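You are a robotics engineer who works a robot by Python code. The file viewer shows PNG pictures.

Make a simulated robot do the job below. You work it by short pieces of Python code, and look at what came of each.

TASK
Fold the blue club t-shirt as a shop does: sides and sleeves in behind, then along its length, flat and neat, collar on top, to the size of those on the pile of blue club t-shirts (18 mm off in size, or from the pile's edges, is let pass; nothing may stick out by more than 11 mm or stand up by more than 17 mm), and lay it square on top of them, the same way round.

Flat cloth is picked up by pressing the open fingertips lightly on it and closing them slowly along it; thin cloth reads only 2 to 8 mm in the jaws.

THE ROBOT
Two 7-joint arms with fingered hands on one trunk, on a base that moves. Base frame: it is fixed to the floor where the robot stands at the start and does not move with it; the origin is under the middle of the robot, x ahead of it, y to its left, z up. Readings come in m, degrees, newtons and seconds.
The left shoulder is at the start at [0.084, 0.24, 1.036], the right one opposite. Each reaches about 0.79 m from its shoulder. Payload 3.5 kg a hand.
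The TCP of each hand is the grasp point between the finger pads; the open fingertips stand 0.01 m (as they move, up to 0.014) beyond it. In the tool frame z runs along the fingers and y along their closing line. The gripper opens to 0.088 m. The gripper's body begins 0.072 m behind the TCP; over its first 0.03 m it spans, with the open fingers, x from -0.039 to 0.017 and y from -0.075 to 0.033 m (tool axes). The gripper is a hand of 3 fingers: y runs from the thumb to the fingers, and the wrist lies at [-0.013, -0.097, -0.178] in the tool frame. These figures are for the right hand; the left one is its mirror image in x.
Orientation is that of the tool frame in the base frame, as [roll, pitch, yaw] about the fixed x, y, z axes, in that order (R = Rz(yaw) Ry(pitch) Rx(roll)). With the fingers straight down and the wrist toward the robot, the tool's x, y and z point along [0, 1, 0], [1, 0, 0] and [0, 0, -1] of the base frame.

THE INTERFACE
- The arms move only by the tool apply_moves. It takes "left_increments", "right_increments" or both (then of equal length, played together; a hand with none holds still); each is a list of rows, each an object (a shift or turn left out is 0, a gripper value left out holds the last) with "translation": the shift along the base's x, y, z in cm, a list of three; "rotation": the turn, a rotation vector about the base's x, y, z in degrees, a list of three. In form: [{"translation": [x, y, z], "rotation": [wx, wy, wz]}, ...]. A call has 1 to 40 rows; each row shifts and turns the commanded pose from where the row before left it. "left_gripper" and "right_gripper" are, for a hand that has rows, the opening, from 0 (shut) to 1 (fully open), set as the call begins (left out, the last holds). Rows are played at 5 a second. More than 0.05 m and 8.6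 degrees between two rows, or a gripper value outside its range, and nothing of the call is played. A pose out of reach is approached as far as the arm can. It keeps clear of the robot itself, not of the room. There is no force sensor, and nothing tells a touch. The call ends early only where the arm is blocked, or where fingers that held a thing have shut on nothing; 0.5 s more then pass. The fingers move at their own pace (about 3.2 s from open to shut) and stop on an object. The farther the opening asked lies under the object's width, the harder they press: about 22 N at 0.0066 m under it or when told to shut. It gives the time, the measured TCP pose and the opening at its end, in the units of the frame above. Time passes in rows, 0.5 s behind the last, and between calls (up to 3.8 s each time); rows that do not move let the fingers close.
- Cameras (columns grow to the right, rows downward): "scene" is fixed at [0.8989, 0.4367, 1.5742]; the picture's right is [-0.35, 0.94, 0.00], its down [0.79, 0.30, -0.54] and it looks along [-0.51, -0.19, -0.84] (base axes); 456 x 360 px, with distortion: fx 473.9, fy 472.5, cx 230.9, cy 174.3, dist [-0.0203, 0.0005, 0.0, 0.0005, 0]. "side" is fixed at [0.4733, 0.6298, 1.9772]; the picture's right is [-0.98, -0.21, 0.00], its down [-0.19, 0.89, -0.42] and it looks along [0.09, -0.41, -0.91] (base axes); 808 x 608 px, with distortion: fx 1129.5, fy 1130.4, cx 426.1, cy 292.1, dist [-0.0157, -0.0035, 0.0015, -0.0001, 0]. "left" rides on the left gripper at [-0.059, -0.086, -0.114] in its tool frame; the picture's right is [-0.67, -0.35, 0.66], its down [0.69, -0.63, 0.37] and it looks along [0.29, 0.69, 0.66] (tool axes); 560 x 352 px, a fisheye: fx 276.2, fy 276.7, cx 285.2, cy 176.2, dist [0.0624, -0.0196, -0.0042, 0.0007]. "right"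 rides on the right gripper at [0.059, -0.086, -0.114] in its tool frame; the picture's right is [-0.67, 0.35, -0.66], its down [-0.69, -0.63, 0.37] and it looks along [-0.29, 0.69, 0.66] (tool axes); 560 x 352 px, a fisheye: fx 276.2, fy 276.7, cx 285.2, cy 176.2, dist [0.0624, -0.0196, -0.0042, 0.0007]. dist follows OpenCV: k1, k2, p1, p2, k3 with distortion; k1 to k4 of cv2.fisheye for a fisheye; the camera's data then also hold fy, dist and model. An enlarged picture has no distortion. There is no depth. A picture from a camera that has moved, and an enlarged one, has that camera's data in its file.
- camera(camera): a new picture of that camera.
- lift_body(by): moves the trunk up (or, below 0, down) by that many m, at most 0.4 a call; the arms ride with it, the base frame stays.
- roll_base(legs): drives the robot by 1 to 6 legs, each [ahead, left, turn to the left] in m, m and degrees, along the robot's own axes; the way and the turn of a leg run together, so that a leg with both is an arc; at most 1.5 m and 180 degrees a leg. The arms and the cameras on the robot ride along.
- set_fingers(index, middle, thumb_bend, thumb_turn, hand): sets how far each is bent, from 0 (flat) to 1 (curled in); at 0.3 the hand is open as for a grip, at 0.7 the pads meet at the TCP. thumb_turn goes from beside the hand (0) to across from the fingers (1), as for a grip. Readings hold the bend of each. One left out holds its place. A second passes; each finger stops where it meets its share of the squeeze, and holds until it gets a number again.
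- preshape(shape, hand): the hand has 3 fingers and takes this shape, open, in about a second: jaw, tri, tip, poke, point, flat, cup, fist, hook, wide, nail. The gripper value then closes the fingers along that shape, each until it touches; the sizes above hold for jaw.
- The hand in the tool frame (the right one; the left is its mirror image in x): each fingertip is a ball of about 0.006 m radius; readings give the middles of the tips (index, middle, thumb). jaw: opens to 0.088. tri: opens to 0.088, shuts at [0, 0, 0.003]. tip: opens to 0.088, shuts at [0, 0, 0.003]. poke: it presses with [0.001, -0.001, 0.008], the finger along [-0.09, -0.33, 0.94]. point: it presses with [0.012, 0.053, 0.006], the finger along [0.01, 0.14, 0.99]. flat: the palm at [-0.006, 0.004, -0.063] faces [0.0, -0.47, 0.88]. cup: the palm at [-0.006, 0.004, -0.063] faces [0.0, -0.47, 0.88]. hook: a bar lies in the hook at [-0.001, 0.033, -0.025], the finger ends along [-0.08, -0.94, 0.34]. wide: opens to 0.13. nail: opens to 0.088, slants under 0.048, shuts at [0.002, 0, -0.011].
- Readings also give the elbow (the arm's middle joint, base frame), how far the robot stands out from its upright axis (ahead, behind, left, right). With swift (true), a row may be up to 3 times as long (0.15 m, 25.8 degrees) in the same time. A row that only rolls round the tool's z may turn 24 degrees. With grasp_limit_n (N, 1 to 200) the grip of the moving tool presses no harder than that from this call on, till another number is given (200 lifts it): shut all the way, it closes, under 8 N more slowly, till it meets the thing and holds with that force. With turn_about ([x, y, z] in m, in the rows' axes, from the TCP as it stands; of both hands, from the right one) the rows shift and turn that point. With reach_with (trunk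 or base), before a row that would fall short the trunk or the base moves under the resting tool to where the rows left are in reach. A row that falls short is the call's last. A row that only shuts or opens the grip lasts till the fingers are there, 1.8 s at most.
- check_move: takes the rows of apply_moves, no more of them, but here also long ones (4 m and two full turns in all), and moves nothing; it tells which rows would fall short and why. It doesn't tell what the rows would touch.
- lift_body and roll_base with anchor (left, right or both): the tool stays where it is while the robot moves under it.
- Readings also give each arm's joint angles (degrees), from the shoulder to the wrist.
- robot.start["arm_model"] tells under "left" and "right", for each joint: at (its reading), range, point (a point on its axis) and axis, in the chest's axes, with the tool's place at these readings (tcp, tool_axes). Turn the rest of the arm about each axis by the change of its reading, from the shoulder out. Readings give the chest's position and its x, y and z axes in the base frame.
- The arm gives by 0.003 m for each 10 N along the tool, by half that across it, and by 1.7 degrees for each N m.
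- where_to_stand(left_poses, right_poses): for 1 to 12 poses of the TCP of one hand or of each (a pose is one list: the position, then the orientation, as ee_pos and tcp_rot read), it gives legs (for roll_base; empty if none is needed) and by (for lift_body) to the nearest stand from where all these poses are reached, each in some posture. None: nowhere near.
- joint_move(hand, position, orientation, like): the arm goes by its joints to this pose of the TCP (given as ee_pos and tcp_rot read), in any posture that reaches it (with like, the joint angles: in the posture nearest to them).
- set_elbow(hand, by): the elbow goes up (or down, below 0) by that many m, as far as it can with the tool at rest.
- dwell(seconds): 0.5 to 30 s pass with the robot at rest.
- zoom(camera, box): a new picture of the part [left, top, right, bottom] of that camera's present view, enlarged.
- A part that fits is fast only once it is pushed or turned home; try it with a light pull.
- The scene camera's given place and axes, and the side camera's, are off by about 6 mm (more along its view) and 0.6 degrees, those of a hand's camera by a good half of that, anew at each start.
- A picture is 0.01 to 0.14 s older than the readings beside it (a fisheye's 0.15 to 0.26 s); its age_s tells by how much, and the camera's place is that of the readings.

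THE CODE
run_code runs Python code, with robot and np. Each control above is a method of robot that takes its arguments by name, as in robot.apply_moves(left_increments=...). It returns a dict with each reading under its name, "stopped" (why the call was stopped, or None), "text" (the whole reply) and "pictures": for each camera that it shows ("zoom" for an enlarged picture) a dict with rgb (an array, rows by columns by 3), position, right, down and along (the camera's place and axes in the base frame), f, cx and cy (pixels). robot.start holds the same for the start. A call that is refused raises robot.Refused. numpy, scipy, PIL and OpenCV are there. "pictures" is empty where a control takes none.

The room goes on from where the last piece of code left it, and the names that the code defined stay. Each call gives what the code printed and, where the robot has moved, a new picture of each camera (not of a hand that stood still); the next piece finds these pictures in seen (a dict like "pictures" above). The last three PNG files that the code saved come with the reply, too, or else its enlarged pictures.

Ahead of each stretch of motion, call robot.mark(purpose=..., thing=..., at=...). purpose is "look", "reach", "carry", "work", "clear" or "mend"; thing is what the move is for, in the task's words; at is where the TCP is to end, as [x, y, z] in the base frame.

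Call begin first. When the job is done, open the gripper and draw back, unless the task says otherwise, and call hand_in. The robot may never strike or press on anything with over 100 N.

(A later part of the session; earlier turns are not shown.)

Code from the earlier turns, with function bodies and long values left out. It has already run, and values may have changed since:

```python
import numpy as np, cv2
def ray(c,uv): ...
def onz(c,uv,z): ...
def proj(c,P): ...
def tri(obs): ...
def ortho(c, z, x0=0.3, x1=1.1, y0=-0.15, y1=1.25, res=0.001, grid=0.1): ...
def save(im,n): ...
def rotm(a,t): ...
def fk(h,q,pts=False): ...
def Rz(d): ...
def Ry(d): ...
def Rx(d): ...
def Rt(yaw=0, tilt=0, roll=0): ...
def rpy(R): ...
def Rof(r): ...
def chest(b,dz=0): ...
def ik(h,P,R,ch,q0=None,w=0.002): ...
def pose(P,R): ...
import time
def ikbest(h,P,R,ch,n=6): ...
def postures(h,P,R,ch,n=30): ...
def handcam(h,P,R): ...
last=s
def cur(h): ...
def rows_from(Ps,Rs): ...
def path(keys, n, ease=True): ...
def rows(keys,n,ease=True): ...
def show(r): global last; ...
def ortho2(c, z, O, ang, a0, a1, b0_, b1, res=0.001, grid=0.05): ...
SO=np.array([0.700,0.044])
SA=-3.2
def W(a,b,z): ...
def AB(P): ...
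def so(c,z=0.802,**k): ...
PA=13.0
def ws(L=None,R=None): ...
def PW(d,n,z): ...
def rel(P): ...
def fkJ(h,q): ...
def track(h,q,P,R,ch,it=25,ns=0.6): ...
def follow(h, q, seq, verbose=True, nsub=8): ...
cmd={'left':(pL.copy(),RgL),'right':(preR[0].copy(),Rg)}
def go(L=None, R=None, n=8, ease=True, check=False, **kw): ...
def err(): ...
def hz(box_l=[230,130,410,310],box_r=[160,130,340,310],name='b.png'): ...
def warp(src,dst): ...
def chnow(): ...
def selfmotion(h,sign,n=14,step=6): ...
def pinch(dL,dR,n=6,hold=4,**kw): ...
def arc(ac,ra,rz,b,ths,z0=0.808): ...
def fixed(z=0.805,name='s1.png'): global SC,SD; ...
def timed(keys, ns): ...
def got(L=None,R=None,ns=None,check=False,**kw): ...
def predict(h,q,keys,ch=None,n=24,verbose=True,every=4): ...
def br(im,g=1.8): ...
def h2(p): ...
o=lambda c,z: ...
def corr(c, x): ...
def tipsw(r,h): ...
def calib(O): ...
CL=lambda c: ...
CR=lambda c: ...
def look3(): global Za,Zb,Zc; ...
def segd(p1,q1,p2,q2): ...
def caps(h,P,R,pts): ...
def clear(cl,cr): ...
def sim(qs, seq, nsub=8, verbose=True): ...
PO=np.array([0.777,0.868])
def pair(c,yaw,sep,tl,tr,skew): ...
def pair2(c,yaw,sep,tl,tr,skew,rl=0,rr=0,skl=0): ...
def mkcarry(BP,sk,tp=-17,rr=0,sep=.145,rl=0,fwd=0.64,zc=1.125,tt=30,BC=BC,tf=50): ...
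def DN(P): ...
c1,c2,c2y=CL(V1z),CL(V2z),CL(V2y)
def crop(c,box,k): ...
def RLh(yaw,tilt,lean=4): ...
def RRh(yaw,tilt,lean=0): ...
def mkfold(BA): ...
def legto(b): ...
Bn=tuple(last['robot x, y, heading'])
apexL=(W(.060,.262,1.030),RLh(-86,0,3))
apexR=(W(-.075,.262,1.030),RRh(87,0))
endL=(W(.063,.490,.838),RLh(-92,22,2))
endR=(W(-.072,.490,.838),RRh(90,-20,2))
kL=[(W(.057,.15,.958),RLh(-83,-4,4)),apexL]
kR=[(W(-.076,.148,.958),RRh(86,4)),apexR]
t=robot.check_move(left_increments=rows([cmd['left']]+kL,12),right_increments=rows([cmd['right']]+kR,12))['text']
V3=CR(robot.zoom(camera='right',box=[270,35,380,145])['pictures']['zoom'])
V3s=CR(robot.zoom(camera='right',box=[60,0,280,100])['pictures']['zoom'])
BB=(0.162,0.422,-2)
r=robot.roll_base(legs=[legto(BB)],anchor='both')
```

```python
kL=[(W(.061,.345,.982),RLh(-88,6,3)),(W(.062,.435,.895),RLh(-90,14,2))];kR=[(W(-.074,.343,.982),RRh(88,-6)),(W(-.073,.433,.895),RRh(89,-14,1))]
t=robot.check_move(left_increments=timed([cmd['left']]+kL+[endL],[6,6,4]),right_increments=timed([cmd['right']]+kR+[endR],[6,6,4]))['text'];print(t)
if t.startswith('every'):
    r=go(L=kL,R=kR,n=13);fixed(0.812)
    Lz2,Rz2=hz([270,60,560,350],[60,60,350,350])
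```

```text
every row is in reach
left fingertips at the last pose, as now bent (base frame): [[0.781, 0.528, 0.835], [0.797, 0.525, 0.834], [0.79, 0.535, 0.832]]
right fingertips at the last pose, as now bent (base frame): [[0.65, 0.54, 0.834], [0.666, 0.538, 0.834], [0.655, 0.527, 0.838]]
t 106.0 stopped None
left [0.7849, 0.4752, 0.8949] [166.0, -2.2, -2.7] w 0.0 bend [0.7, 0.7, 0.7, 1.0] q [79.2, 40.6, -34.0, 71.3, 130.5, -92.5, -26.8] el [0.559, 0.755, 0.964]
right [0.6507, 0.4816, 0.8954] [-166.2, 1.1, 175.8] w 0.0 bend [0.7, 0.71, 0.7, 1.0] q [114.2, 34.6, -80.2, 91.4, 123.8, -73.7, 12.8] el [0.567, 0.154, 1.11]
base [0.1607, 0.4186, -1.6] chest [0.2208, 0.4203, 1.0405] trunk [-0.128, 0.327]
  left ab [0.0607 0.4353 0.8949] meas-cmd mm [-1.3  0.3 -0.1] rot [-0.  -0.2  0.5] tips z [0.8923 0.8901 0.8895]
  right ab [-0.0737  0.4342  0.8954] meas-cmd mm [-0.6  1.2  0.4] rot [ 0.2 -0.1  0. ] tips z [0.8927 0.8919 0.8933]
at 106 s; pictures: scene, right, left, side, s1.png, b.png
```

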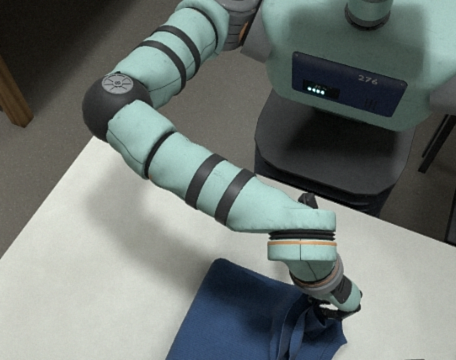

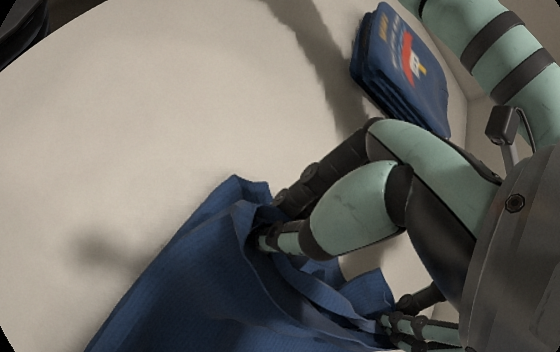

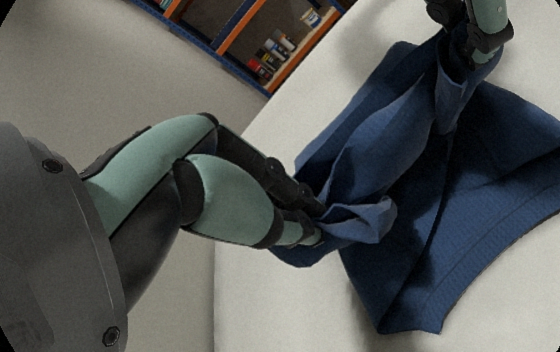

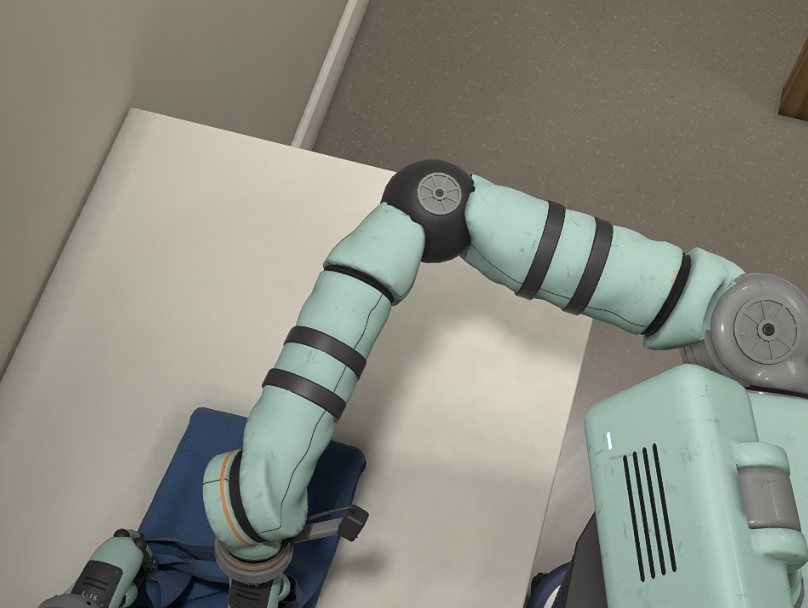

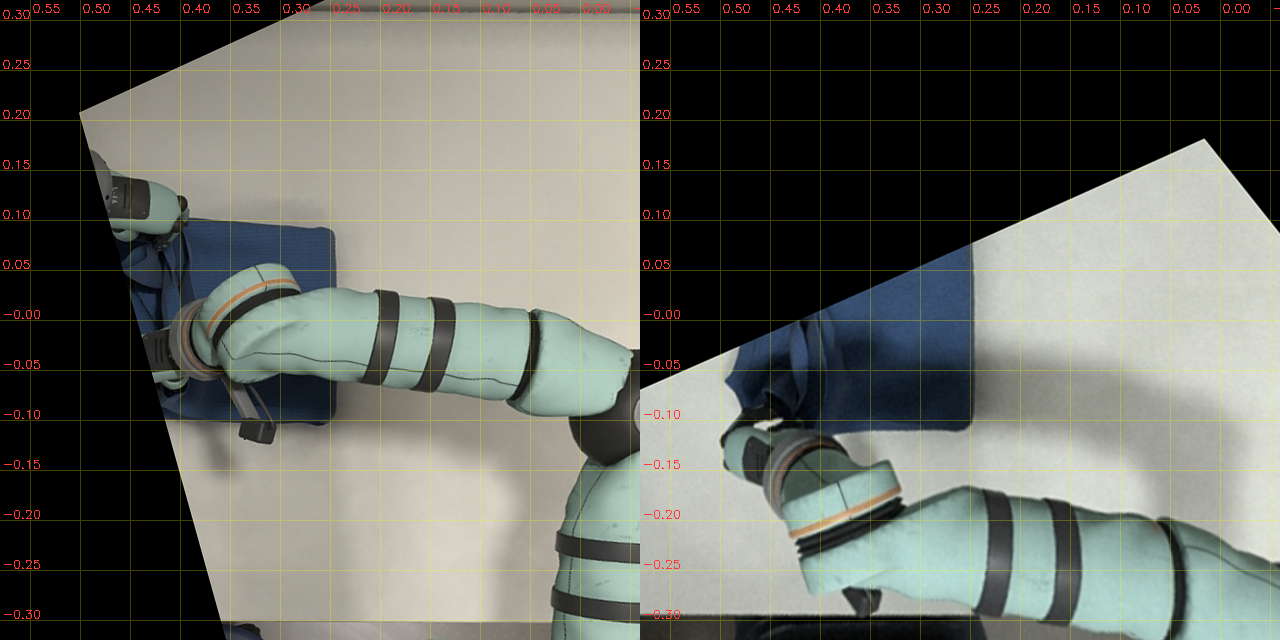

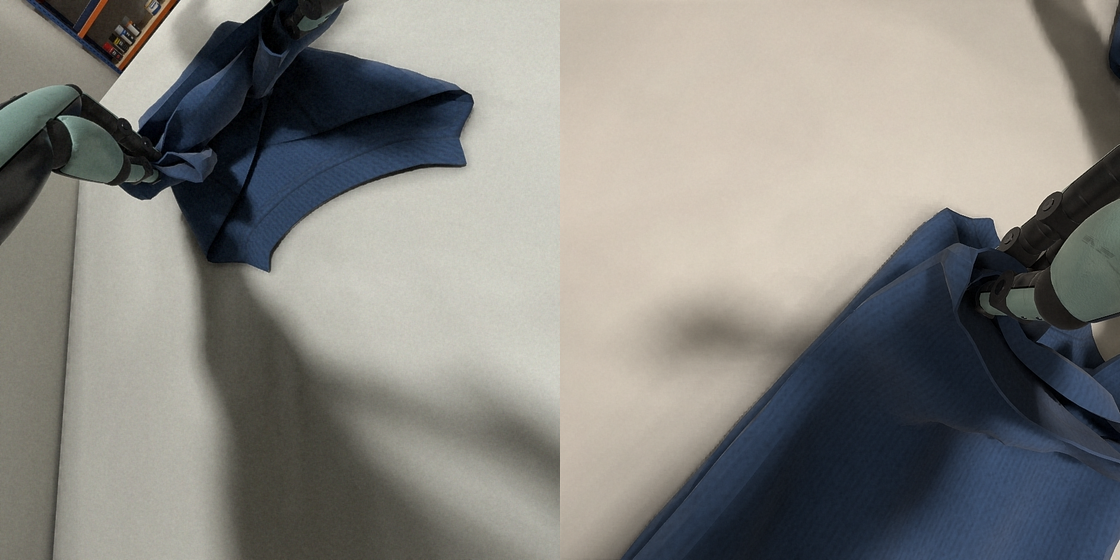

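```python
endL=(W(.064,.489,.836),RLh(-91,24,2));endR=(W(-.072,.488,.836),RRh(90,-26,2))
kL=[(W(.063,.468,.862),RLh(-90.5,19,2)),endL];kR=[(W(-.073,.467,.862),RRh(89.5,-20,1.5)),endR]
t=robot.check_move(left_increments=rows([cmd['left']]+kL,7),right_increments=rows([cmd['right']]+kR,7))['text'];print(t)
predict('left',last['left_joint angles'],[cmd['left']]+kL,n=4,every=4);
if t.startswith('every'):
    r=go(L=kL,R=kR,n=7);fixed(0.812)
    Lz2,Rz2=hz([270,60,560,350],[120,110,400,352])
```

```text
every row is in reach
left fingertips at the last pose, as now bent (base frame): [[0.782, 0.527, 0.833], [0.798, 0.524, 0.832], [0.791, 0.533, 0.83]]
right fingertips at the last pose, as now bent (base frame): [[0.65, 0.537, 0.832], [0.666, 0.535, 0.832], [0.654, 0.525, 0.837]]
[0.062 0.435 0.895] [80, 40, -34, 69, 131, -94, -28] elbow [0.562 0.749 0.964] 0.0
[0.064 0.489 0.836] [69, 40, -27, 61, 139, -96, -44] elbow [0.538 0.769 0.921] 0.0
t 108.3 stopped None
left [0.7902, 0.5293, 0.8357] [155.9, -2.2, -3.7] w 0.0 bend [0.7, 0.7, 0.7, 1.0] q [68.3, 40.6, -26.2, 64.0, 138.4, -95.0, -43.4] el [0.533, 0.774, 0.919]
right [0.655, 0.5368, 0.8362] [-154.3, 2.3, 177.1] w 0.0 bend [0.7, 0.71, 0.7, 1.0] q [115.7, 14.8, -86.4, 71.2, 124.4, -81.0, 13.3] el [0.564, 0.256, 1.086]
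base [0.1607, 0.4186, -1.6] chest [0.2207, 0.421, 1.0405] trunk [-0.128, 0.327]
  left ab [0.063  0.4896 0.8357] meas-cmd mm [-1.   0.6 -0.3] rot [-0.1 -0.2  0.5] tips z [0.8333 0.8315 0.8294]
  right ab [-0.0724  0.4895  0.8362] meas-cmd mm [-0.4  1.5  0.2] rot [ 0.3 -0.3  0.3] tips z [0.8333 0.833  0.8366]
at 108 s; pictures: scene, right, left, side, s1.png, b.png
```

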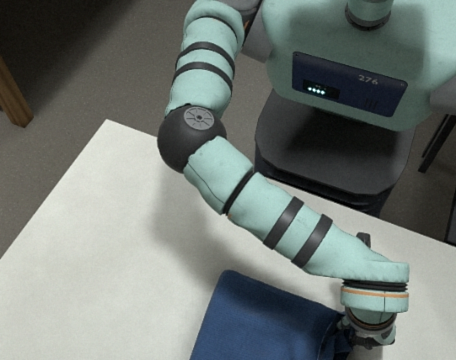

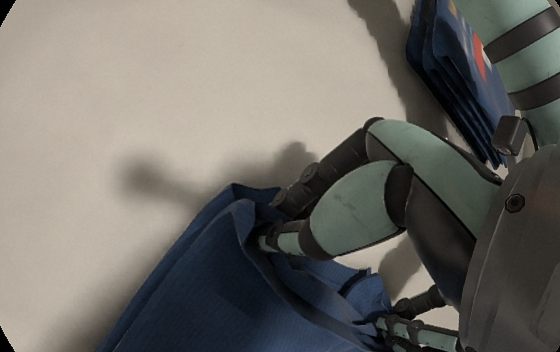

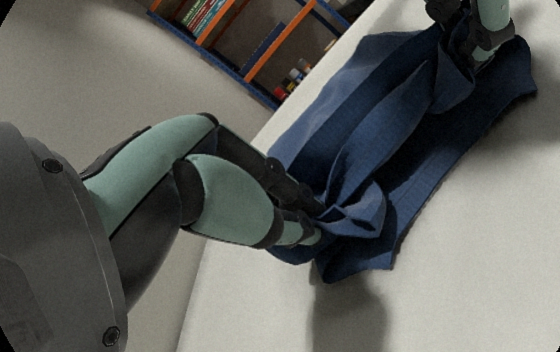

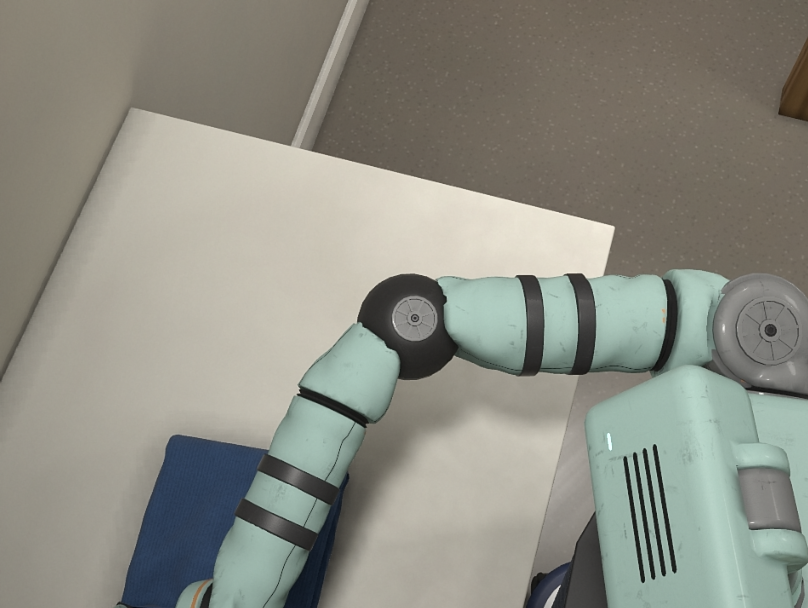

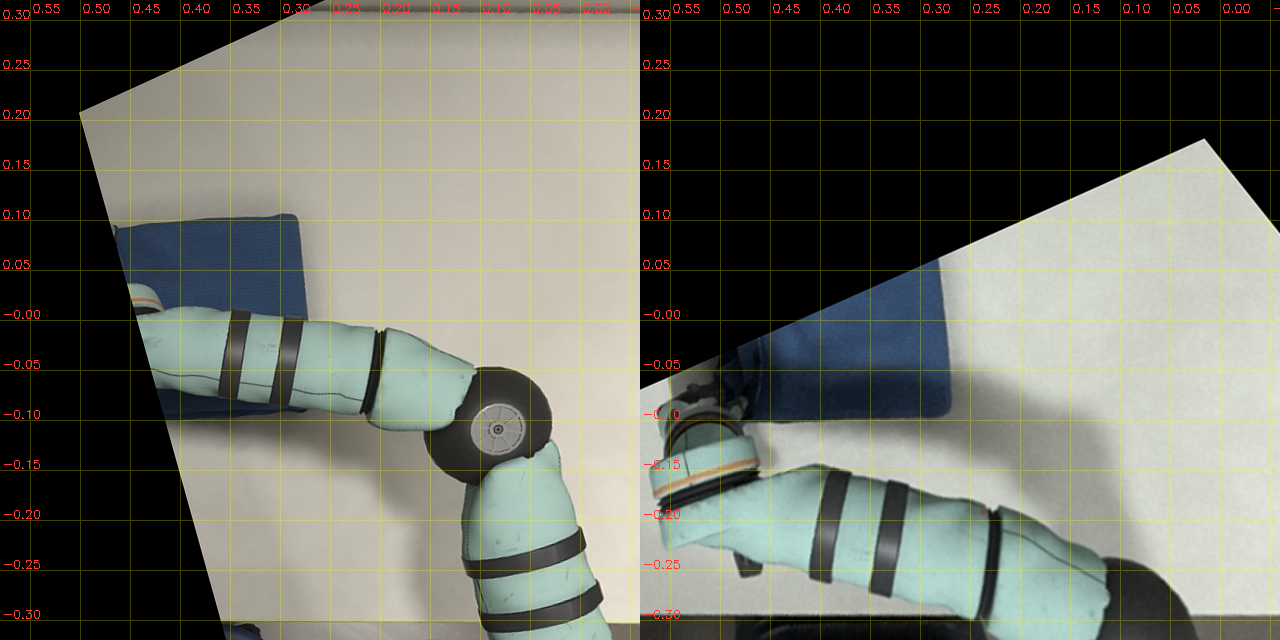

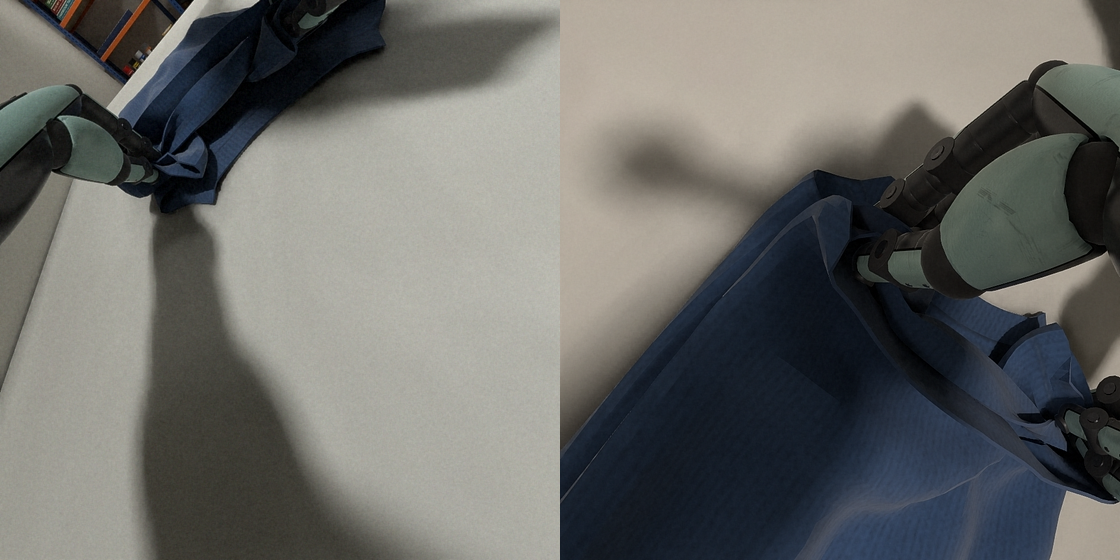

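```python
Lc=CL(robot.zoom(camera='left',box=[260,10,560,310])['pictures']['zoom'])
save(br(Lc['rgb'],2.2),'c.png')
save(np.hstack([br(ortho2(c,0.804,SO,SA,-0.14,0.14,0.40,0.58,res=0.0004,grid=0.02),2) for c in (Lc,CL(Lz2),CR(Rz2))]),'a.png')
```

```text
at 108 s; pictures: c.png, a.png
```

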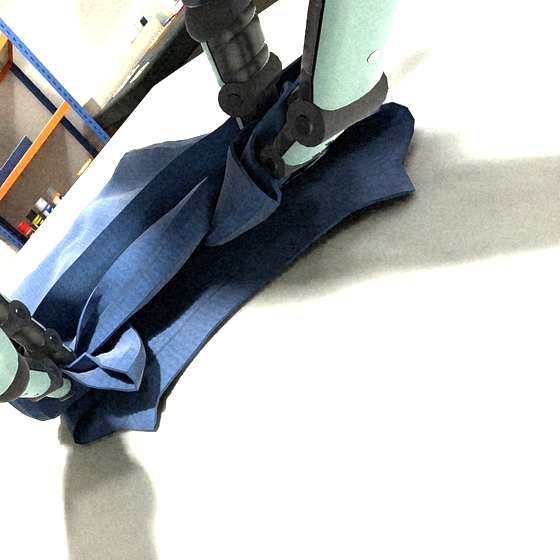

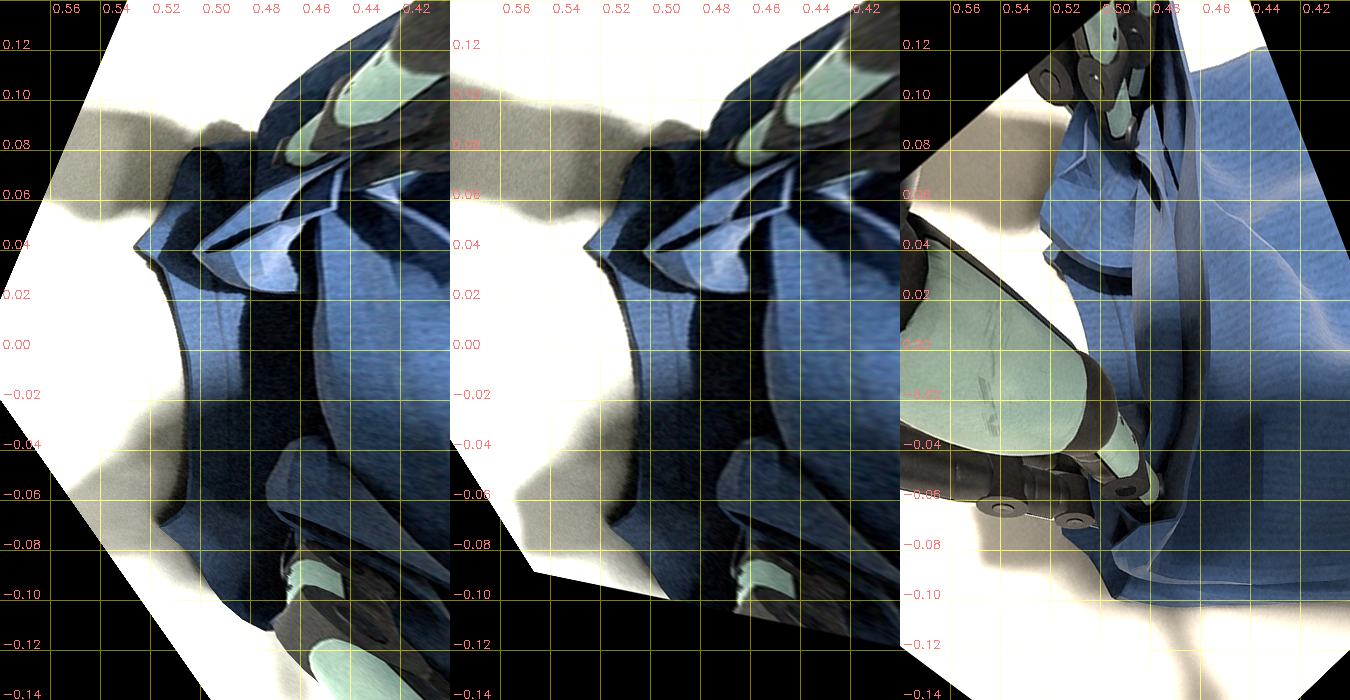

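```python
kL=[(W(.063,.506,.835),RLh(-90,14,2)),(W(.061,.540,.836),RLh(-88,6,2)),(W(.060,.550,.856),RLh(-88,0,2)),(W(.062,.52,.915),RLh(-88,-8,2))]
kR=[(W(-.073,.505,.836),RRh(90,-14,2)),(W(-.075,.538,.836),RRh(90,-3,2)),(W(-.077,.548,.856),RRh(86,4,2)),(W(-.088,.52,.915),RRh(72,6,1))]
ns=[5,4,2,4]
predict('left',last['left_joint angles'],[cmd['left']]+kL,n=8,every=2);
t=robot.check_move(left_increments=timed([cmd['left']]+kL,ns),right_increments=timed([cmd['right']]+kR,ns))['text'];print(t)
if t.startswith('every'):
    robot.mark(purpose='clear',thing='hem of the blue club t-shirt',at=kR[-1][0].tolist())
    r=got(L=kL,R=kR,ns=ns,left_gripper=0.42,right_gripper=0.42);fixed(0.815)
    Lc=CL(robot.zoom(camera='left',box=[280,60,540,320])['pictures']['zoom']);Rc=CR(robot.zoom(camera='right',box=[80,140,340,352])['pictures']['zoom'])
    save(np.hstack([br(Lc['rgb'],2.0),br(Rc['rgb'],2.0)]),'c.png')
```

```text
[0.064 0.489 0.836] [69, 40, -27, 61, 139, -96, -44] elbow [0.538 0.769 0.92 ] 0.0
[0.063 0.503 0.835] [71, 43, -30, 65, 134, -96, -39] elbow [0.54  0.778 0.934] 0.0
[0.061 0.539 0.836] [72, 47, -33, 68, 131, -98, -34] elbow [0.537 0.796 0.95 ] 0.0
[0.06  0.549 0.866] [78, 50, -37, 70, 131, -104, -26] elbow [0.545 0.797 0.98 ] 0.0
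[0.062 0.52  0.915] [88, 48, -43, 69, 132, -109, -16] elbow [0.564 0.772 1.019] 0.0
every row is in reach
left fingertips at the last pose, as now bent (base frame): [[0.782, 0.559, 0.912], [0.798, 0.559, 0.909], [0.79, 0.567, 0.912]]
right fingertips at the last pose, as now bent (base frame): [[0.637, 0.573, 0.912], [0.651, 0.566, 0.911], [0.637, 0.56, 0.91]]
t 111.8 stopped None
left [0.7895, 0.5599, 0.9152] [-172.3, -2.4, -0.9] w 0.0359 bend [0.53, 0.53, 0.54, 1.0] q [88.1, 49.4, -43.5, 71.5, 131.9, -107.3, -15.8] el [0.559, 0.778, 1.022]
right [0.6405, 0.5689, 0.9153] [173.6, 1.0, 158.9] w 0.0359 bend [0.53, 0.53, 0.53, 1.0] q [114.4, 31.1, -79.9, 98.0, 93.4, -52.1, 42.7] el [0.569, 0.173, 1.108]
base [0.1606, 0.4186, -1.6] chest [0.2201, 0.4201, 1.0414] trunk [-0.128, 0.327]
  left ab [0.0606 0.5201 0.9152] meas-cmd mm [-1.4  0.2  0.2] rot [-0.2 -0.4  0.3] tips z [0.9091 0.9095 0.9156]
  right ab [-0.0887  0.5208  0.9153] meas-cmd mm [-0.7  0.8  0.3] rot [ 0.1 -0.1  0.1] tips z [0.9156 0.915  0.9092]
at 112 s; pictures: scene, right, left, side, s1.png, c.png
```

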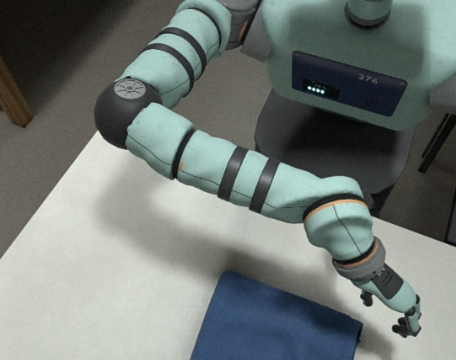

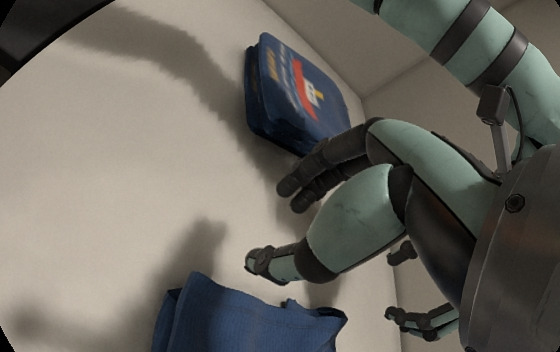

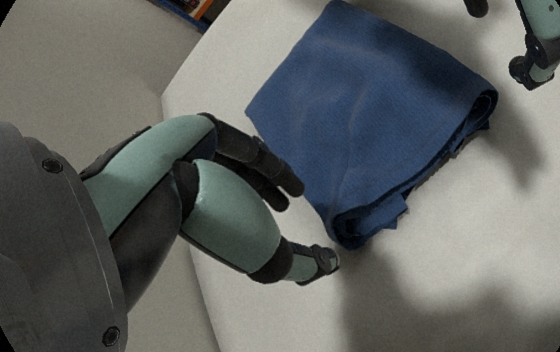

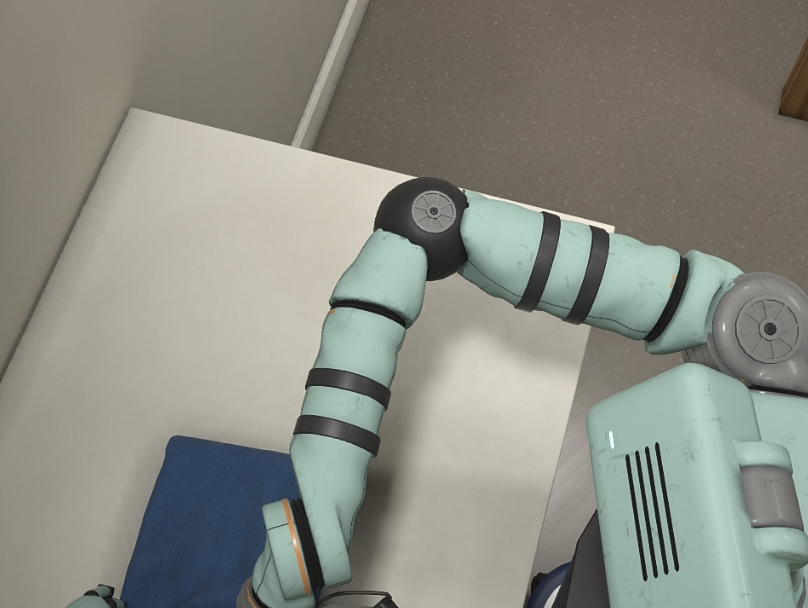

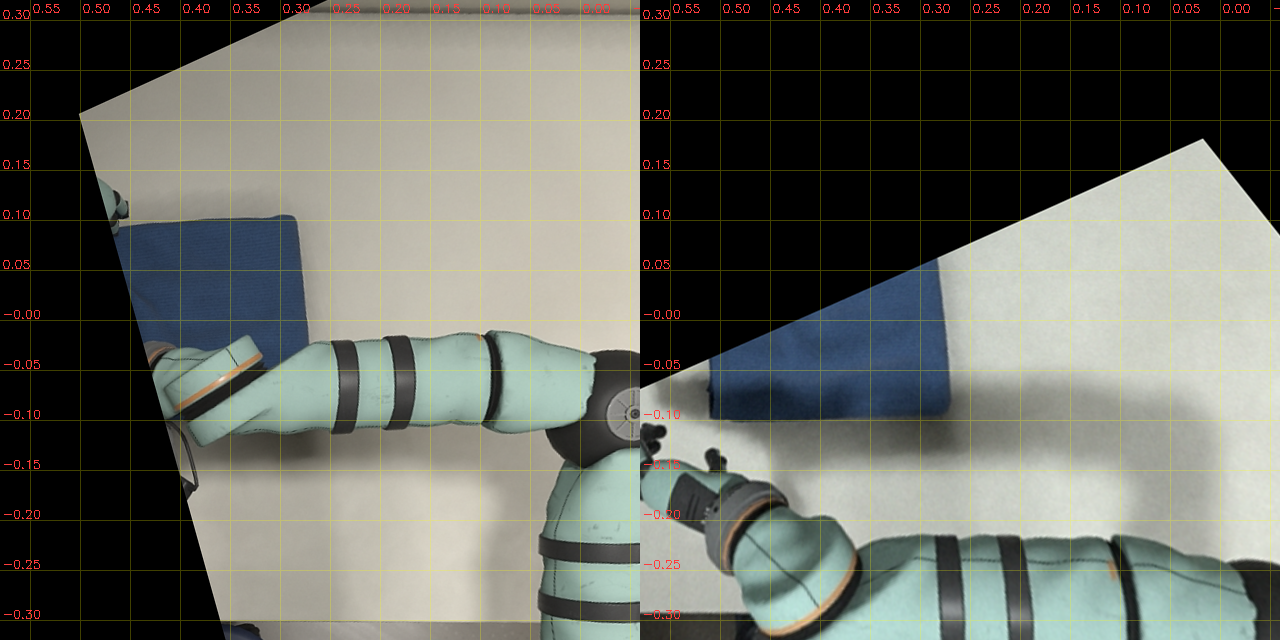

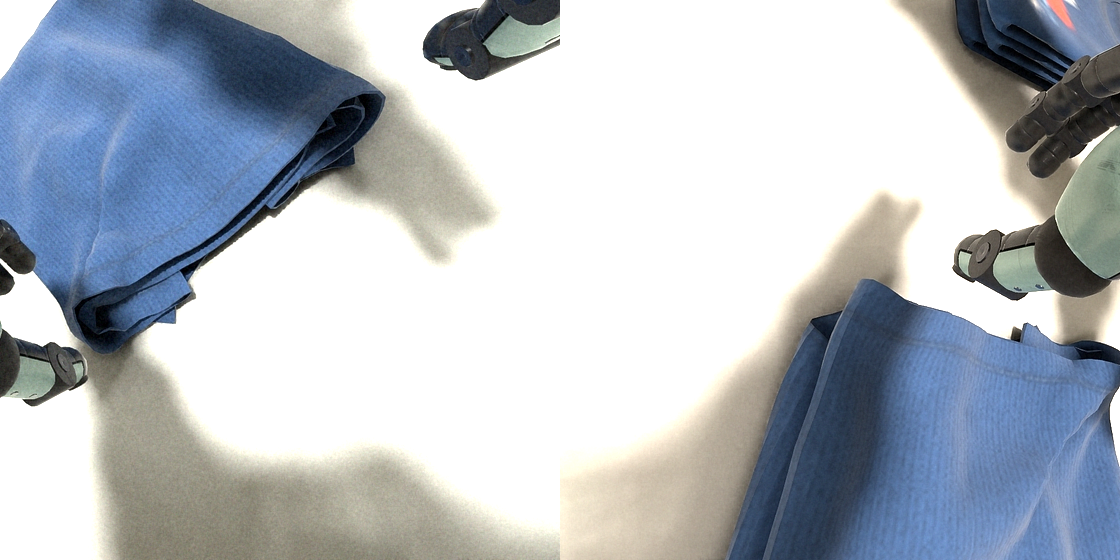

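```python
Lc=CL(robot.zoom(camera='left',box=[300,140,430,270])['pictures']['zoom'])
Lc2=CL(robot.zoom(camera='left',box=[400,60,520,180])['pictures']['zoom'])
Lw=CL(robot.zoom(camera='left',box=[240,0,510,260])['pictures']['zoom'])
Rc=CR(robot.zoom(camera='right',box=[150,250,360,352])['pictures']['zoom'])
save(np.hstack([br(Lc['rgb'],2.2),br(Lc2['rgb'],2.2)]),'c.png');save(np.hstack([br(Lw['rgb'],1.8),br(Rc['rgb'],1.8)]),'b.png')
save(np.hstack([br(ortho2(c,0.822,SO,SA,-0.14,0.14,0.24,0.56,res=0.0006,grid=0.02),1.6) for c in (Lw,Rc)]),'a.png')
```

```text
at 112 s; pictures: c.png, b.png, a.png
```

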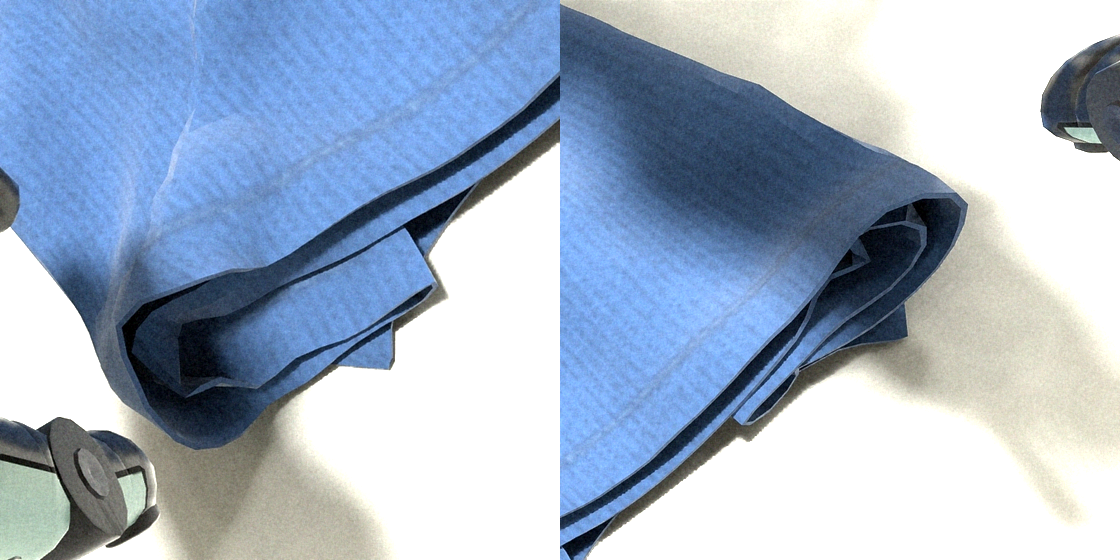

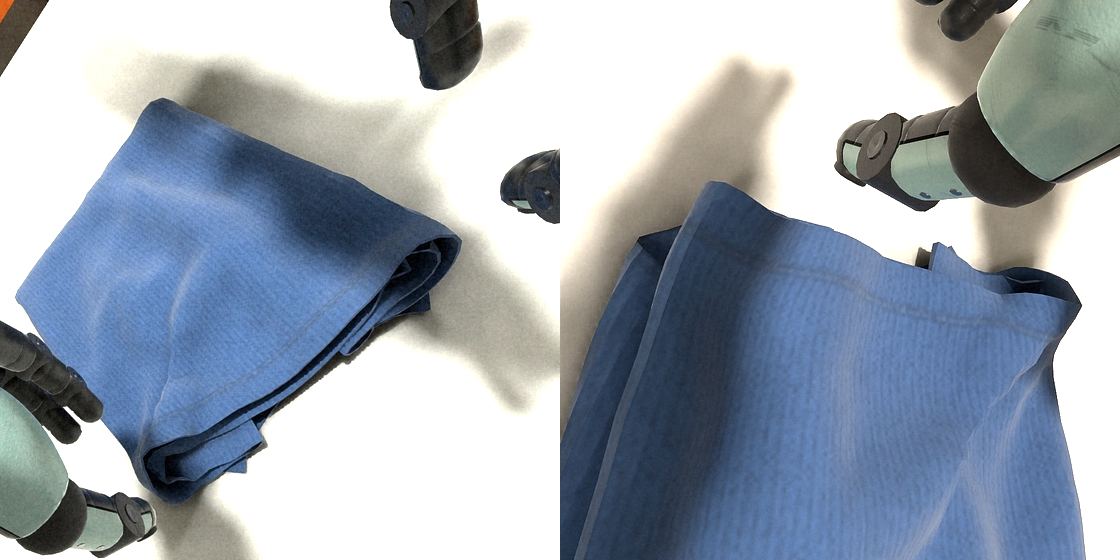

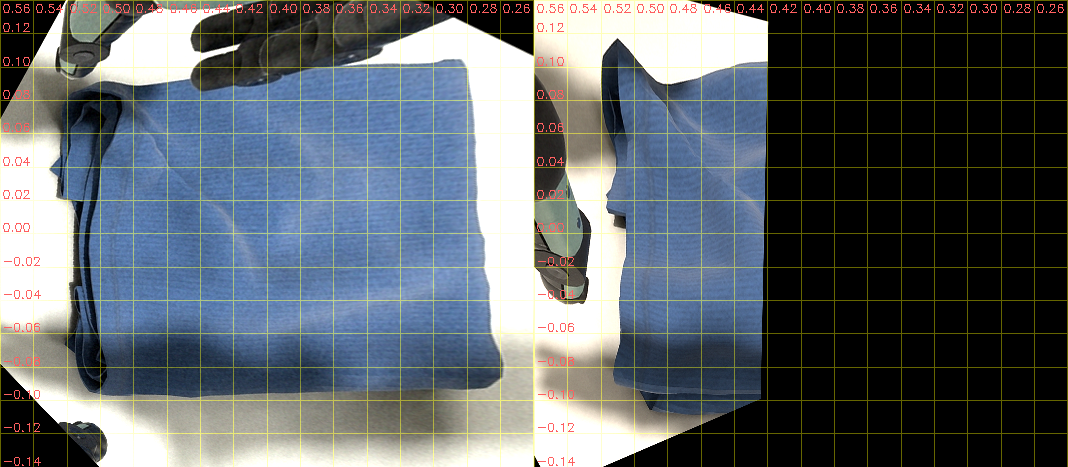

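```python
FY=SA-90+4.6;FU=Rz(SA+4.6)[:,0];FV=Rz(SA+4.6)[:,1];F0=W(0.008,0.2777,0)
def FP(v,z): return F0+v*FV+np.array([0,0,z])
def mkcarry(BP,sk,rr=0,rl=0,sep=.152,fwd=0.65,zc=1.135,tt=35,BC=(0.163,0.435,34),tf=50,skl=0):
    h=BP[2];fw=Rz(h)[:,0];lf=Rz(h)[:,1];c=np.array([BP[0],BP[1],0])+fwd*fw+0.03*lf+[0,0,zc];P=lambda c,y,t:pair2(c,y,sep,t,t,sk,rl,rr,skl)
    return [('over',*P(FP(0.003,.87),FY,-14),BP,0),
('down',*P(FP(0.003,.816),FY,-14),BP,0),
('pinch',*P(FP(0.02,.816),FY,-28),BP,0),
('lift',*P(FP(0.035,0.95),FY+4,-8),BP,0),
('lift2',*P(FP(0.02,1.06)-0.01*FU,FY+18,10),BP,0),
('turn',*P(c,h-21,tt),BP,0),
('roll',None,None,BC,1),
('farhigh',*P(PW(.105,0,1.125),13,tf),BC,0),
('near',*P(PW(-.115,0,.885),13,35),BC,0)]
t0=time.time();out=[]
for BP in [(0.16,0.43,-20),(0.16,0.43,-28),(0.16,0.44,-36)]:
  for sk in (8,16):
    seq=mkcarry(BP,sk);ch=chest(BP)
    for q0 in ([135,15,-105,85,135,-95,160],[142,13,-117,82,146,-83,162],[150,8,-127,85,152,-72,160],[125,15,-95,80,130,-110,165]):
        q=track('right',q0,*seq[0][2],ch,it=0)[0]
        rep=sim({'right':q},seq,nsub=5,verbose=False)
        sc=min(r_[1]['right']['m']-r_[1]['right']['e'] for r_ in rep);j2=min(r_[1]['right']['q'][1] for r_ in rep)
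        out.append((round(sc),BP,sk,np.round(q).astype(int).tolist(),round(j2)))
for o_ in sorted(out,key=lambda o:-o[0])[:12]: print(o_)
print(time.time()-t0)
```

```text
(15, (0.16, 0.44, -36), 16, [135, 0, -100, 64, 136, -99, 153], -3)
(12, (0.16, 0.44, -36), 8, [136, -2, -102, 60, 142, -101, 160], -5)
(12, (0.16, 0.44, -36), 16, [127, 0, -90, 64, 129, -110, 160], -2)
(11, (0.16, 0.43, -28), 16, [135, 9, -104, 75, 136, -96, 160], 6)
(8, (0.16, 0.44, -36), 16, [141, -2, -109, 63, 143, -90, 148], -5)
(7, (0.16, 0.43, -28), 16, [142, 7, -113, 75, 143, -87, 153], 3)
(6, (0.16, 0.43, -20), 8, [144, 15, -119, 84, 146, -84, 163], 11)
(6, (0.16, 0.43, -20), 16, [143, 17, -118, 86, 141, -83, 158], 13)
(6, (0.16, 0.43, -28), 8, [143, 5, -115, 72, 148, -89, 159], 2)
(6, (0.16, 0.44, -36), 8, [142, -4, -111, 60, 149, -93, 154], -7)
(6, (0.16, 0.44, -36), 8, [129, -1, -92, 60, 134, -111, 166], -5)
(5, (0.16, 0.43, -20), 16, [136, 20, -108, 87, 136, -93, 166], 17)
1.1389739513397217
at 112 s; pictures: none, as the robot has not moved
```

```python
BP=(0.16,0.43,-28);seq=mkcarry(BP,16);ch=chest(BP)
for ql in ([88,49,-43,71,132,-107,-16],[100,55,-70,85,135,-90,0],[115,58,-90,85,140,-75,0]):
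    q=track('left',ql,*seq[0][1],ch,it=0)[0]
    sim({'left':q,'right':[135,9,-104,75,136,-96,160]},seq);print()
print('after the base turn, riding')
for h in ('left','right'):
    p,A,J,pts=fkJ(h,np.array(last[h+'_joint angles']));print(h,AB(ch[1]@p+ch[0]),ch[1]@pts[3]+ch[0])
```

```text
over      gap 1 l [82, 57, -48, 81, 119, -97, 8] e0 m45 el[0.67, 0.62, 1.01] zmin1.01 | r [135, 9, -104, 75, 136, -96, 160] e0 m12 el[0.44, 0.17, 1.17] zmin1.17
down      gap 1 l [76, 55, -48, 81, 112, -91, 4] e0 m46 el[0.67, 0.63, 0.98] zmin0.98 | r [130, 6, -106, 74, 130, -91, 161] e0 m11 el[0.45, 0.17, 1.14] zmin1.14
pinch     gap -7 l [84, 52, -56, 76, 116, -104, 11] e0 m48 el[0.68, 0.6, 1.0] zmin0.98 | r [124, 11, -101, 74, 132, -86, 154] e0 m12 el[0.45, 0.14, 1.12] zmin1.12
lift      gap -6 l [84, 68, -43, 88, 127, -98, 12] e0 m37 el[0.67, 0.67, 1.05] zmin1.01 | r [145, 7, -101, 69, 145, -107, 159] e0 m13 el[0.42, 0.2, 1.21] zmin1.13
lift2     gap 6 l [85, 79, -34, 98, 124, -84, 25] e0 m37 el[0.65, 0.72, 1.08] zmin1.05 | r [156, 15, -99, 79, 137, -114, 151] e0 m14 el[0.38, 0.19, 1.27] zmin1.22
turn      gap 15 l [98, 56, -42, 96, 72, -74, 63] e0 m44 el[0.68, 0.6, 1.08] zmin1.08 | r [141, 52, -94, 103, 82, -94, 122] e0 m15 el[0.32, -0.0, 1.24] zmin1.24
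roll      gap 23 l [98, 56, -42, 96, 72, -74, 63] e0 m48 el[0.26, 0.97, 1.08] zmin1.08 | r [141, 52, -94, 103, 82, -94, 122] e0 m29 el[0.62, 0.37, 1.24] zmin1.24
farhigh   gap 24 l [114, 19, -41, 12, 82, -20, -13] e7 m10 el[0.4, 0.82, 1.11] zmin1.07 | r [124, 41, -97, 62, 44, -57, 106] e0 m32 el[0.65, 0.44, 1.16] zmin1.16
near      gap 23 l [62, 53, -41, 106, 35, -54, 65] e1 m38 el[0.2, 0.97, 0.92] zmin0.92 | r [111, 38, -98, 109, 57, -109, 150] e0 m22 el[0.66, 0.44, 1.09] zmin1.09

over      gap 1 l [94, 63, -70, 82, 125, -82, 1] e0 m39 el[0.68, 0.63, 1.06] zmin1.06 | r [135, 9, -104, 75, 136, -96, 160] e0 m12 el[0.44, 0.17, 1.17] zmin1.17
down      gap 1 l [89, 61, -70, 82, 120, -75, -2] e0 m39 el[0.68, 0.63, 1.04] zmin1.04 | r [130, 6, -106, 74, 130, -91, 161] e0 m11 el[0.45, 0.17, 1.14] zmin1.14
pinch     gap -7 l [95, 57, -77, 77, 123, -89, 5] e0 m41 el[0.68, 0.6, 1.05] zmin1.04 | r [124, 11, -101, 74, 132, -86, 154] e0 m12 el[0.45, 0.14, 1.12] zmin1.12
lift      gap -6 l [98, 74, -66, 88, 133, -83, 3] e0 m31 el[0.66, 0.68, 1.1] zmin1.06 | r [145, 7, -101, 69, 145, -107, 159] e0 m13 el[0.42, 0.2, 1.21] zmin1.13
lift2     gap 6 l [102, 86, -60, 99, 129, -70, 17] e0 m31 el[0.63, 0.73, 1.13] zmin1.10 | r [156, 15, -99, 79, 137, -114, 151] e0 m14 el[0.38, 0.19, 1.27] zmin1.22
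turn      gap 15 l [112, 65, -65, 97, 73, -60, 68] e0 m41 el[0.66, 0.62, 1.14] zmin1.13 | r [141, 52, -94, 103, 82, -94, 122] e0 m15 el[0.32, -0.0, 1.24] zmin1.24
roll      gap 23 l [112, 65, -65, 97, 73, -60, 68] e0 m47 el[0.23, 0.97, 1.14] zmin1.14 | r [141, 52, -94, 103, 82, -94, 122] e0 m29 el[0.62, 0.37, 1.24] zmin1.24
farhigh   gap 24 l [116, 19, -56, 11, 97, -18, -14] e7 m9 el[0.4, 0.82, 1.11] zmin1.11 | r [124, 41, -97, 62, 44, -57, 106] e0 m32 el[0.65, 0.44, 1.16] zmin1.16
near      gap 23 l [157, 25, 44, 6, 163, -163, -96] e1581 m1 el[0.28, 0.77, 1.31] zmin1.14 | r [111, 38, -98, 109, 57, -109, 150] e0 m22 el[0.66, 0.44, 1.09] zmin1.09

over      gap 1 l [107, 65, -91, 82, 133, -69, -7] e0 m31 el[0.67, 0.62, 1.11] zmin1.11 | r [135, 9, -104, 75, 136, -96, 160] e0 m12 el[0.44, 0.17, 1.17] zmin1.17
down      gap 1 l [102, 63, -92, 82, 128, -63, -10] e0 m31 el[0.67, 0.62, 1.08] zmin1.08 | r [130, 6, -106, 74, 130, -91, 161] e0 m11 el[0.45, 0.17, 1.14] zmin1.14
pinch     gap -7 l [107, 57, -98, 77, 131, -76, -2] e0 m33 el[0.68, 0.59, 1.1] zmin1.09 | r [124, 11, -101, 74, 132, -86, 154] e0 m12 el[0.45, 0.14, 1.12] zmin1.12
lift      gap -6 l [113, 76, -89, 88, 139, -72, -5] e0 m25 el[0.65, 0.68, 1.14] zmin1.10 | r [145, 7, -101, 69, 145, -107, 159] e0 m13 el[0.42, 0.2, 1.21] zmin1.13
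lift2     gap 6 l [121, 89, -85, 100, 133, -61, 10] e0 m25 el[0.61, 0.73, 1.16] zmin1.14 | r [156, 15, -99, 79, 137, -114, 151] e0 m14 el[0.38, 0.19, 1.27] zmin1.22
turn      gap 15 l [129, 67, -89, 97, 73, -47, 74] e0 m36 el[0.64, 0.63, 1.2] zmin1.17 | r [141, 52, -94, 103, 82, -94, 122] e0 m15 el[0.32, -0.0, 1.24] zmin1.24
roll      gap 23 l [129, 67, -89, 97, 73, -47, 74] e0 m41 el[0.21, 0.95, 1.2] zmin1.20 | r [141, 52, -94, 103, 82, -94, 122] e0 m29 el[0.62, 0.37, 1.24] zmin1.24
farhigh   gap 24 l [116, 22, -73, 15, 107, -16, -7] e9 m13 el[0.4, 0.83, 1.11] zmin1.11 | r [124, 41, -97, 62, 44, -57, 106] e0 m32 el[0.65, 0.44, 1.16] zmin1.16
near      gap 23 l [83, 64, -71, 107, 24, -47, 94] e10 m35 el[0.2, 0.99, 1.02] zmin1.02 | r [111, 38, -98, 109, 57, -109, 150] e0 m22 el[0.66, 0.44, 1.09] zmin1.09

after the base turn, riding
left [[0.0717 0.2407 0.9192]] [0.6781 0.5764 1.0219]
right [[-0.0625  0.3071  0.9181]] [0.4201 0.0281 1.1079]
at 112 s; pictures: none, as the robot has not moved
```

```python
BC=(0.165,0.437,30)
for rl,skl in ((7,0),(7,-6)):
    seq=mkcarry(BP,15,rl=rl,skl=skl,BC=BC)
    q=track('left',[107,65,-91,82,133,-69,-7],*seq[0][1],ch,it=0)[0]
    rep=sim({'left':q,'right':[135,9,-104,75,136,-96,160]},seq);print()
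now=rep[2][3];inf=rep[2][1];cs={}
for h in now:
    pts=(ch[1]@fkJ(h,inf[h]['q'])[3].T).T+ch[0];cs[h]=caps(h,*now[h],pts)
print(np.round([[1000*(segd(a[0],a[1],b[0],b[1])-a[2]-b[2]) for b in cs['right']] for a in cs['left']]))
```

```text
over      gap 17 l [106, 62, -90, 75, 143, -76, -10] e0 m21 el[0.67, 0.61, 1.1] zmin1.10 | r [135, 9, -104, 75, 137, -96, 161] e0 m11 el[0.44, 0.17, 1.17] zmin1.17
down      gap 17 l [100, 60, -90, 74, 139, -70, -14] e0 m21 el[0.68, 0.61, 1.07] zmin1.07 | r [130, 6, -107, 74, 131, -91, 162] e0 m10 el[0.45, 0.17, 1.14] zmin1.14
pinch     gap 9 l [105, 54, -96, 68, 141, -83, -7] e0 m23 el[0.68, 0.57, 1.08] zmin1.08 | r [124, 11, -101, 74, 132, -86, 155] e0 m11 el[0.45, 0.14, 1.12] zmin1.12
lift      gap 11 l [111, 74, -88, 82, 148, -78, -6] e0 m16 el[0.65, 0.67, 1.13] zmin1.09 | r [145, 6, -101, 69, 146, -107, 159] e0 m13 el[0.42, 0.21, 1.21] zmin1.13
lift2     gap 20 l [119, 88, -84, 96, 142, -63, 8] e0 m16 el[0.62, 0.73, 1.16] zmin1.14 | r [156, 15, -99, 78, 138, -115, 151] e0 m13 el[0.38, 0.2, 1.27] zmin1.22
turn      gap 24 l [130, 68, -91, 97, 74, -42, 77] e0 m28 el[0.64, 0.63, 1.2] zmin1.16 | r [141, 52, -94, 103, 82, -95, 123] e0 m15 el[0.32, -0.0, 1.24] zmin1.24
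roll      gap 27 l [130, 68, -91, 97, 74, -42, 77] e0 m40 el[0.25, 0.95, 1.2] zmin1.20 | r [141, 52, -94, 103, 82, -95, 123] e0 m29 el[0.62, 0.35, 1.24] zmin1.24
farhigh   gap 24 l [121, 37, -102, 36, 83, -7, 47] e1 m34 el[0.39, 0.87, 1.14] zmin1.14 | r [125, 33, -96, 54, 45, -55, 104] e0 m31 el[0.63, 0.44, 1.16] zmin1.16
near      gap 25 l [79, 72, -70, 111, 21, -43, 103] e0 m33 el[0.2, 1.0, 1.03] zmin1.03 | r [112, 32, -97, 104, 57, -107, 148] e0 m24 el[0.65, 0.44, 1.09] zmin1.09

over      gap 22 l [105, 61, -88, 73, 146, -79, -16] e0 m18 el[0.67, 0.61, 1.1] zmin1.10 | r [135, 9, -104, 75, 137, -96, 161] e0 m11 el[0.44, 0.17, 1.17] zmin1.17
down      gap 22 l [99, 59, -89, 72, 142, -73, -20] e0 m19 el[0.68, 0.61, 1.07] zmin1.07 | r [130, 6, -107, 74, 131, -91, 162] e0 m10 el[0.45, 0.17, 1.14] zmin1.14
pinch     gap 11 l [105, 54, -95, 68, 141, -84, -12] e0 m22 el[0.68, 0.57, 1.08] zmin1.07 | r [124, 11, -101, 74, 132, -86, 155] e0 m11 el[0.45, 0.14, 1.12] zmin1.12
lift      gap 13 l [110, 73, -86, 80, 152, -82, -12] e0 m12 el[0.66, 0.66, 1.13] zmin1.09 | r [145, 6, -101, 69, 146, -107, 159] e0 m13 el[0.42, 0.21, 1.21] zmin1.13
lift2     gap 27 l [116, 87, -82, 92, 148, -66, -1] e0 m12 el[0.62, 0.73, 1.15] zmin1.13 | r [156, 15, -99, 78, 138, -115, 151] e0 m13 el[0.38, 0.2, 1.27] zmin1.22
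turn      gap 36 l [130, 70, -93, 95, 80, -33, 65] e0 m21 el[0.64, 0.64, 1.2] zmin1.16 | r [141, 52, -94, 103, 82, -95, 123] e0 m15 el[0.32, -0.0, 1.24] zmin1.24
roll      gap 41 l [130, 70, -93, 95, 80, -33, 65] e0 m40 el[0.24, 0.95, 1.2] zmin1.20 | r [141, 52, -94, 103, 82, -95, 123] e0 m29 el[0.62, 0.35, 1.24] zmin1.24
farhigh   gap 39 l [112, 34, -68, 28, 113, -17, -9] e0 m26 el[0.39, 0.87, 1.1] zmin1.10 | r [125, 33, -96, 54, 45, -55, 104] e0 m31 el[0.63, 0.44, 1.16] zmin1.16
near      gap 40 l [133, 60, -146, 108, 135, 45, -23] e6 m1 el[0.28, 0.94, 1.19] zmin1.15 | r [112, 32, -97, 104, 57, -107, 148] e0 m24 el[0.65, 0.44, 1.09] zmin1.09

[[314. 270. 137. 127. 166. 219. 259. 148.]
 [360. 274. 106.  96. 133. 181. 223.  95.]
 [338. 248.  85.  75. 102. 136. 177.  57.]
 [329. 240.  95.  76.  89.  99. 129.  53.]
 [348. 259. 110.  87.  96.  99. 123.  65.]
 [364. 278. 132.  94.  97.  79.  92.  80.]
 [395. 312. 167. 120. 116.  92. 105. 111.]
 [327. 237.  65.  45.  58.  78. 116.  11.]]
at 112 s; pictures: none, as the robot has not moved
```

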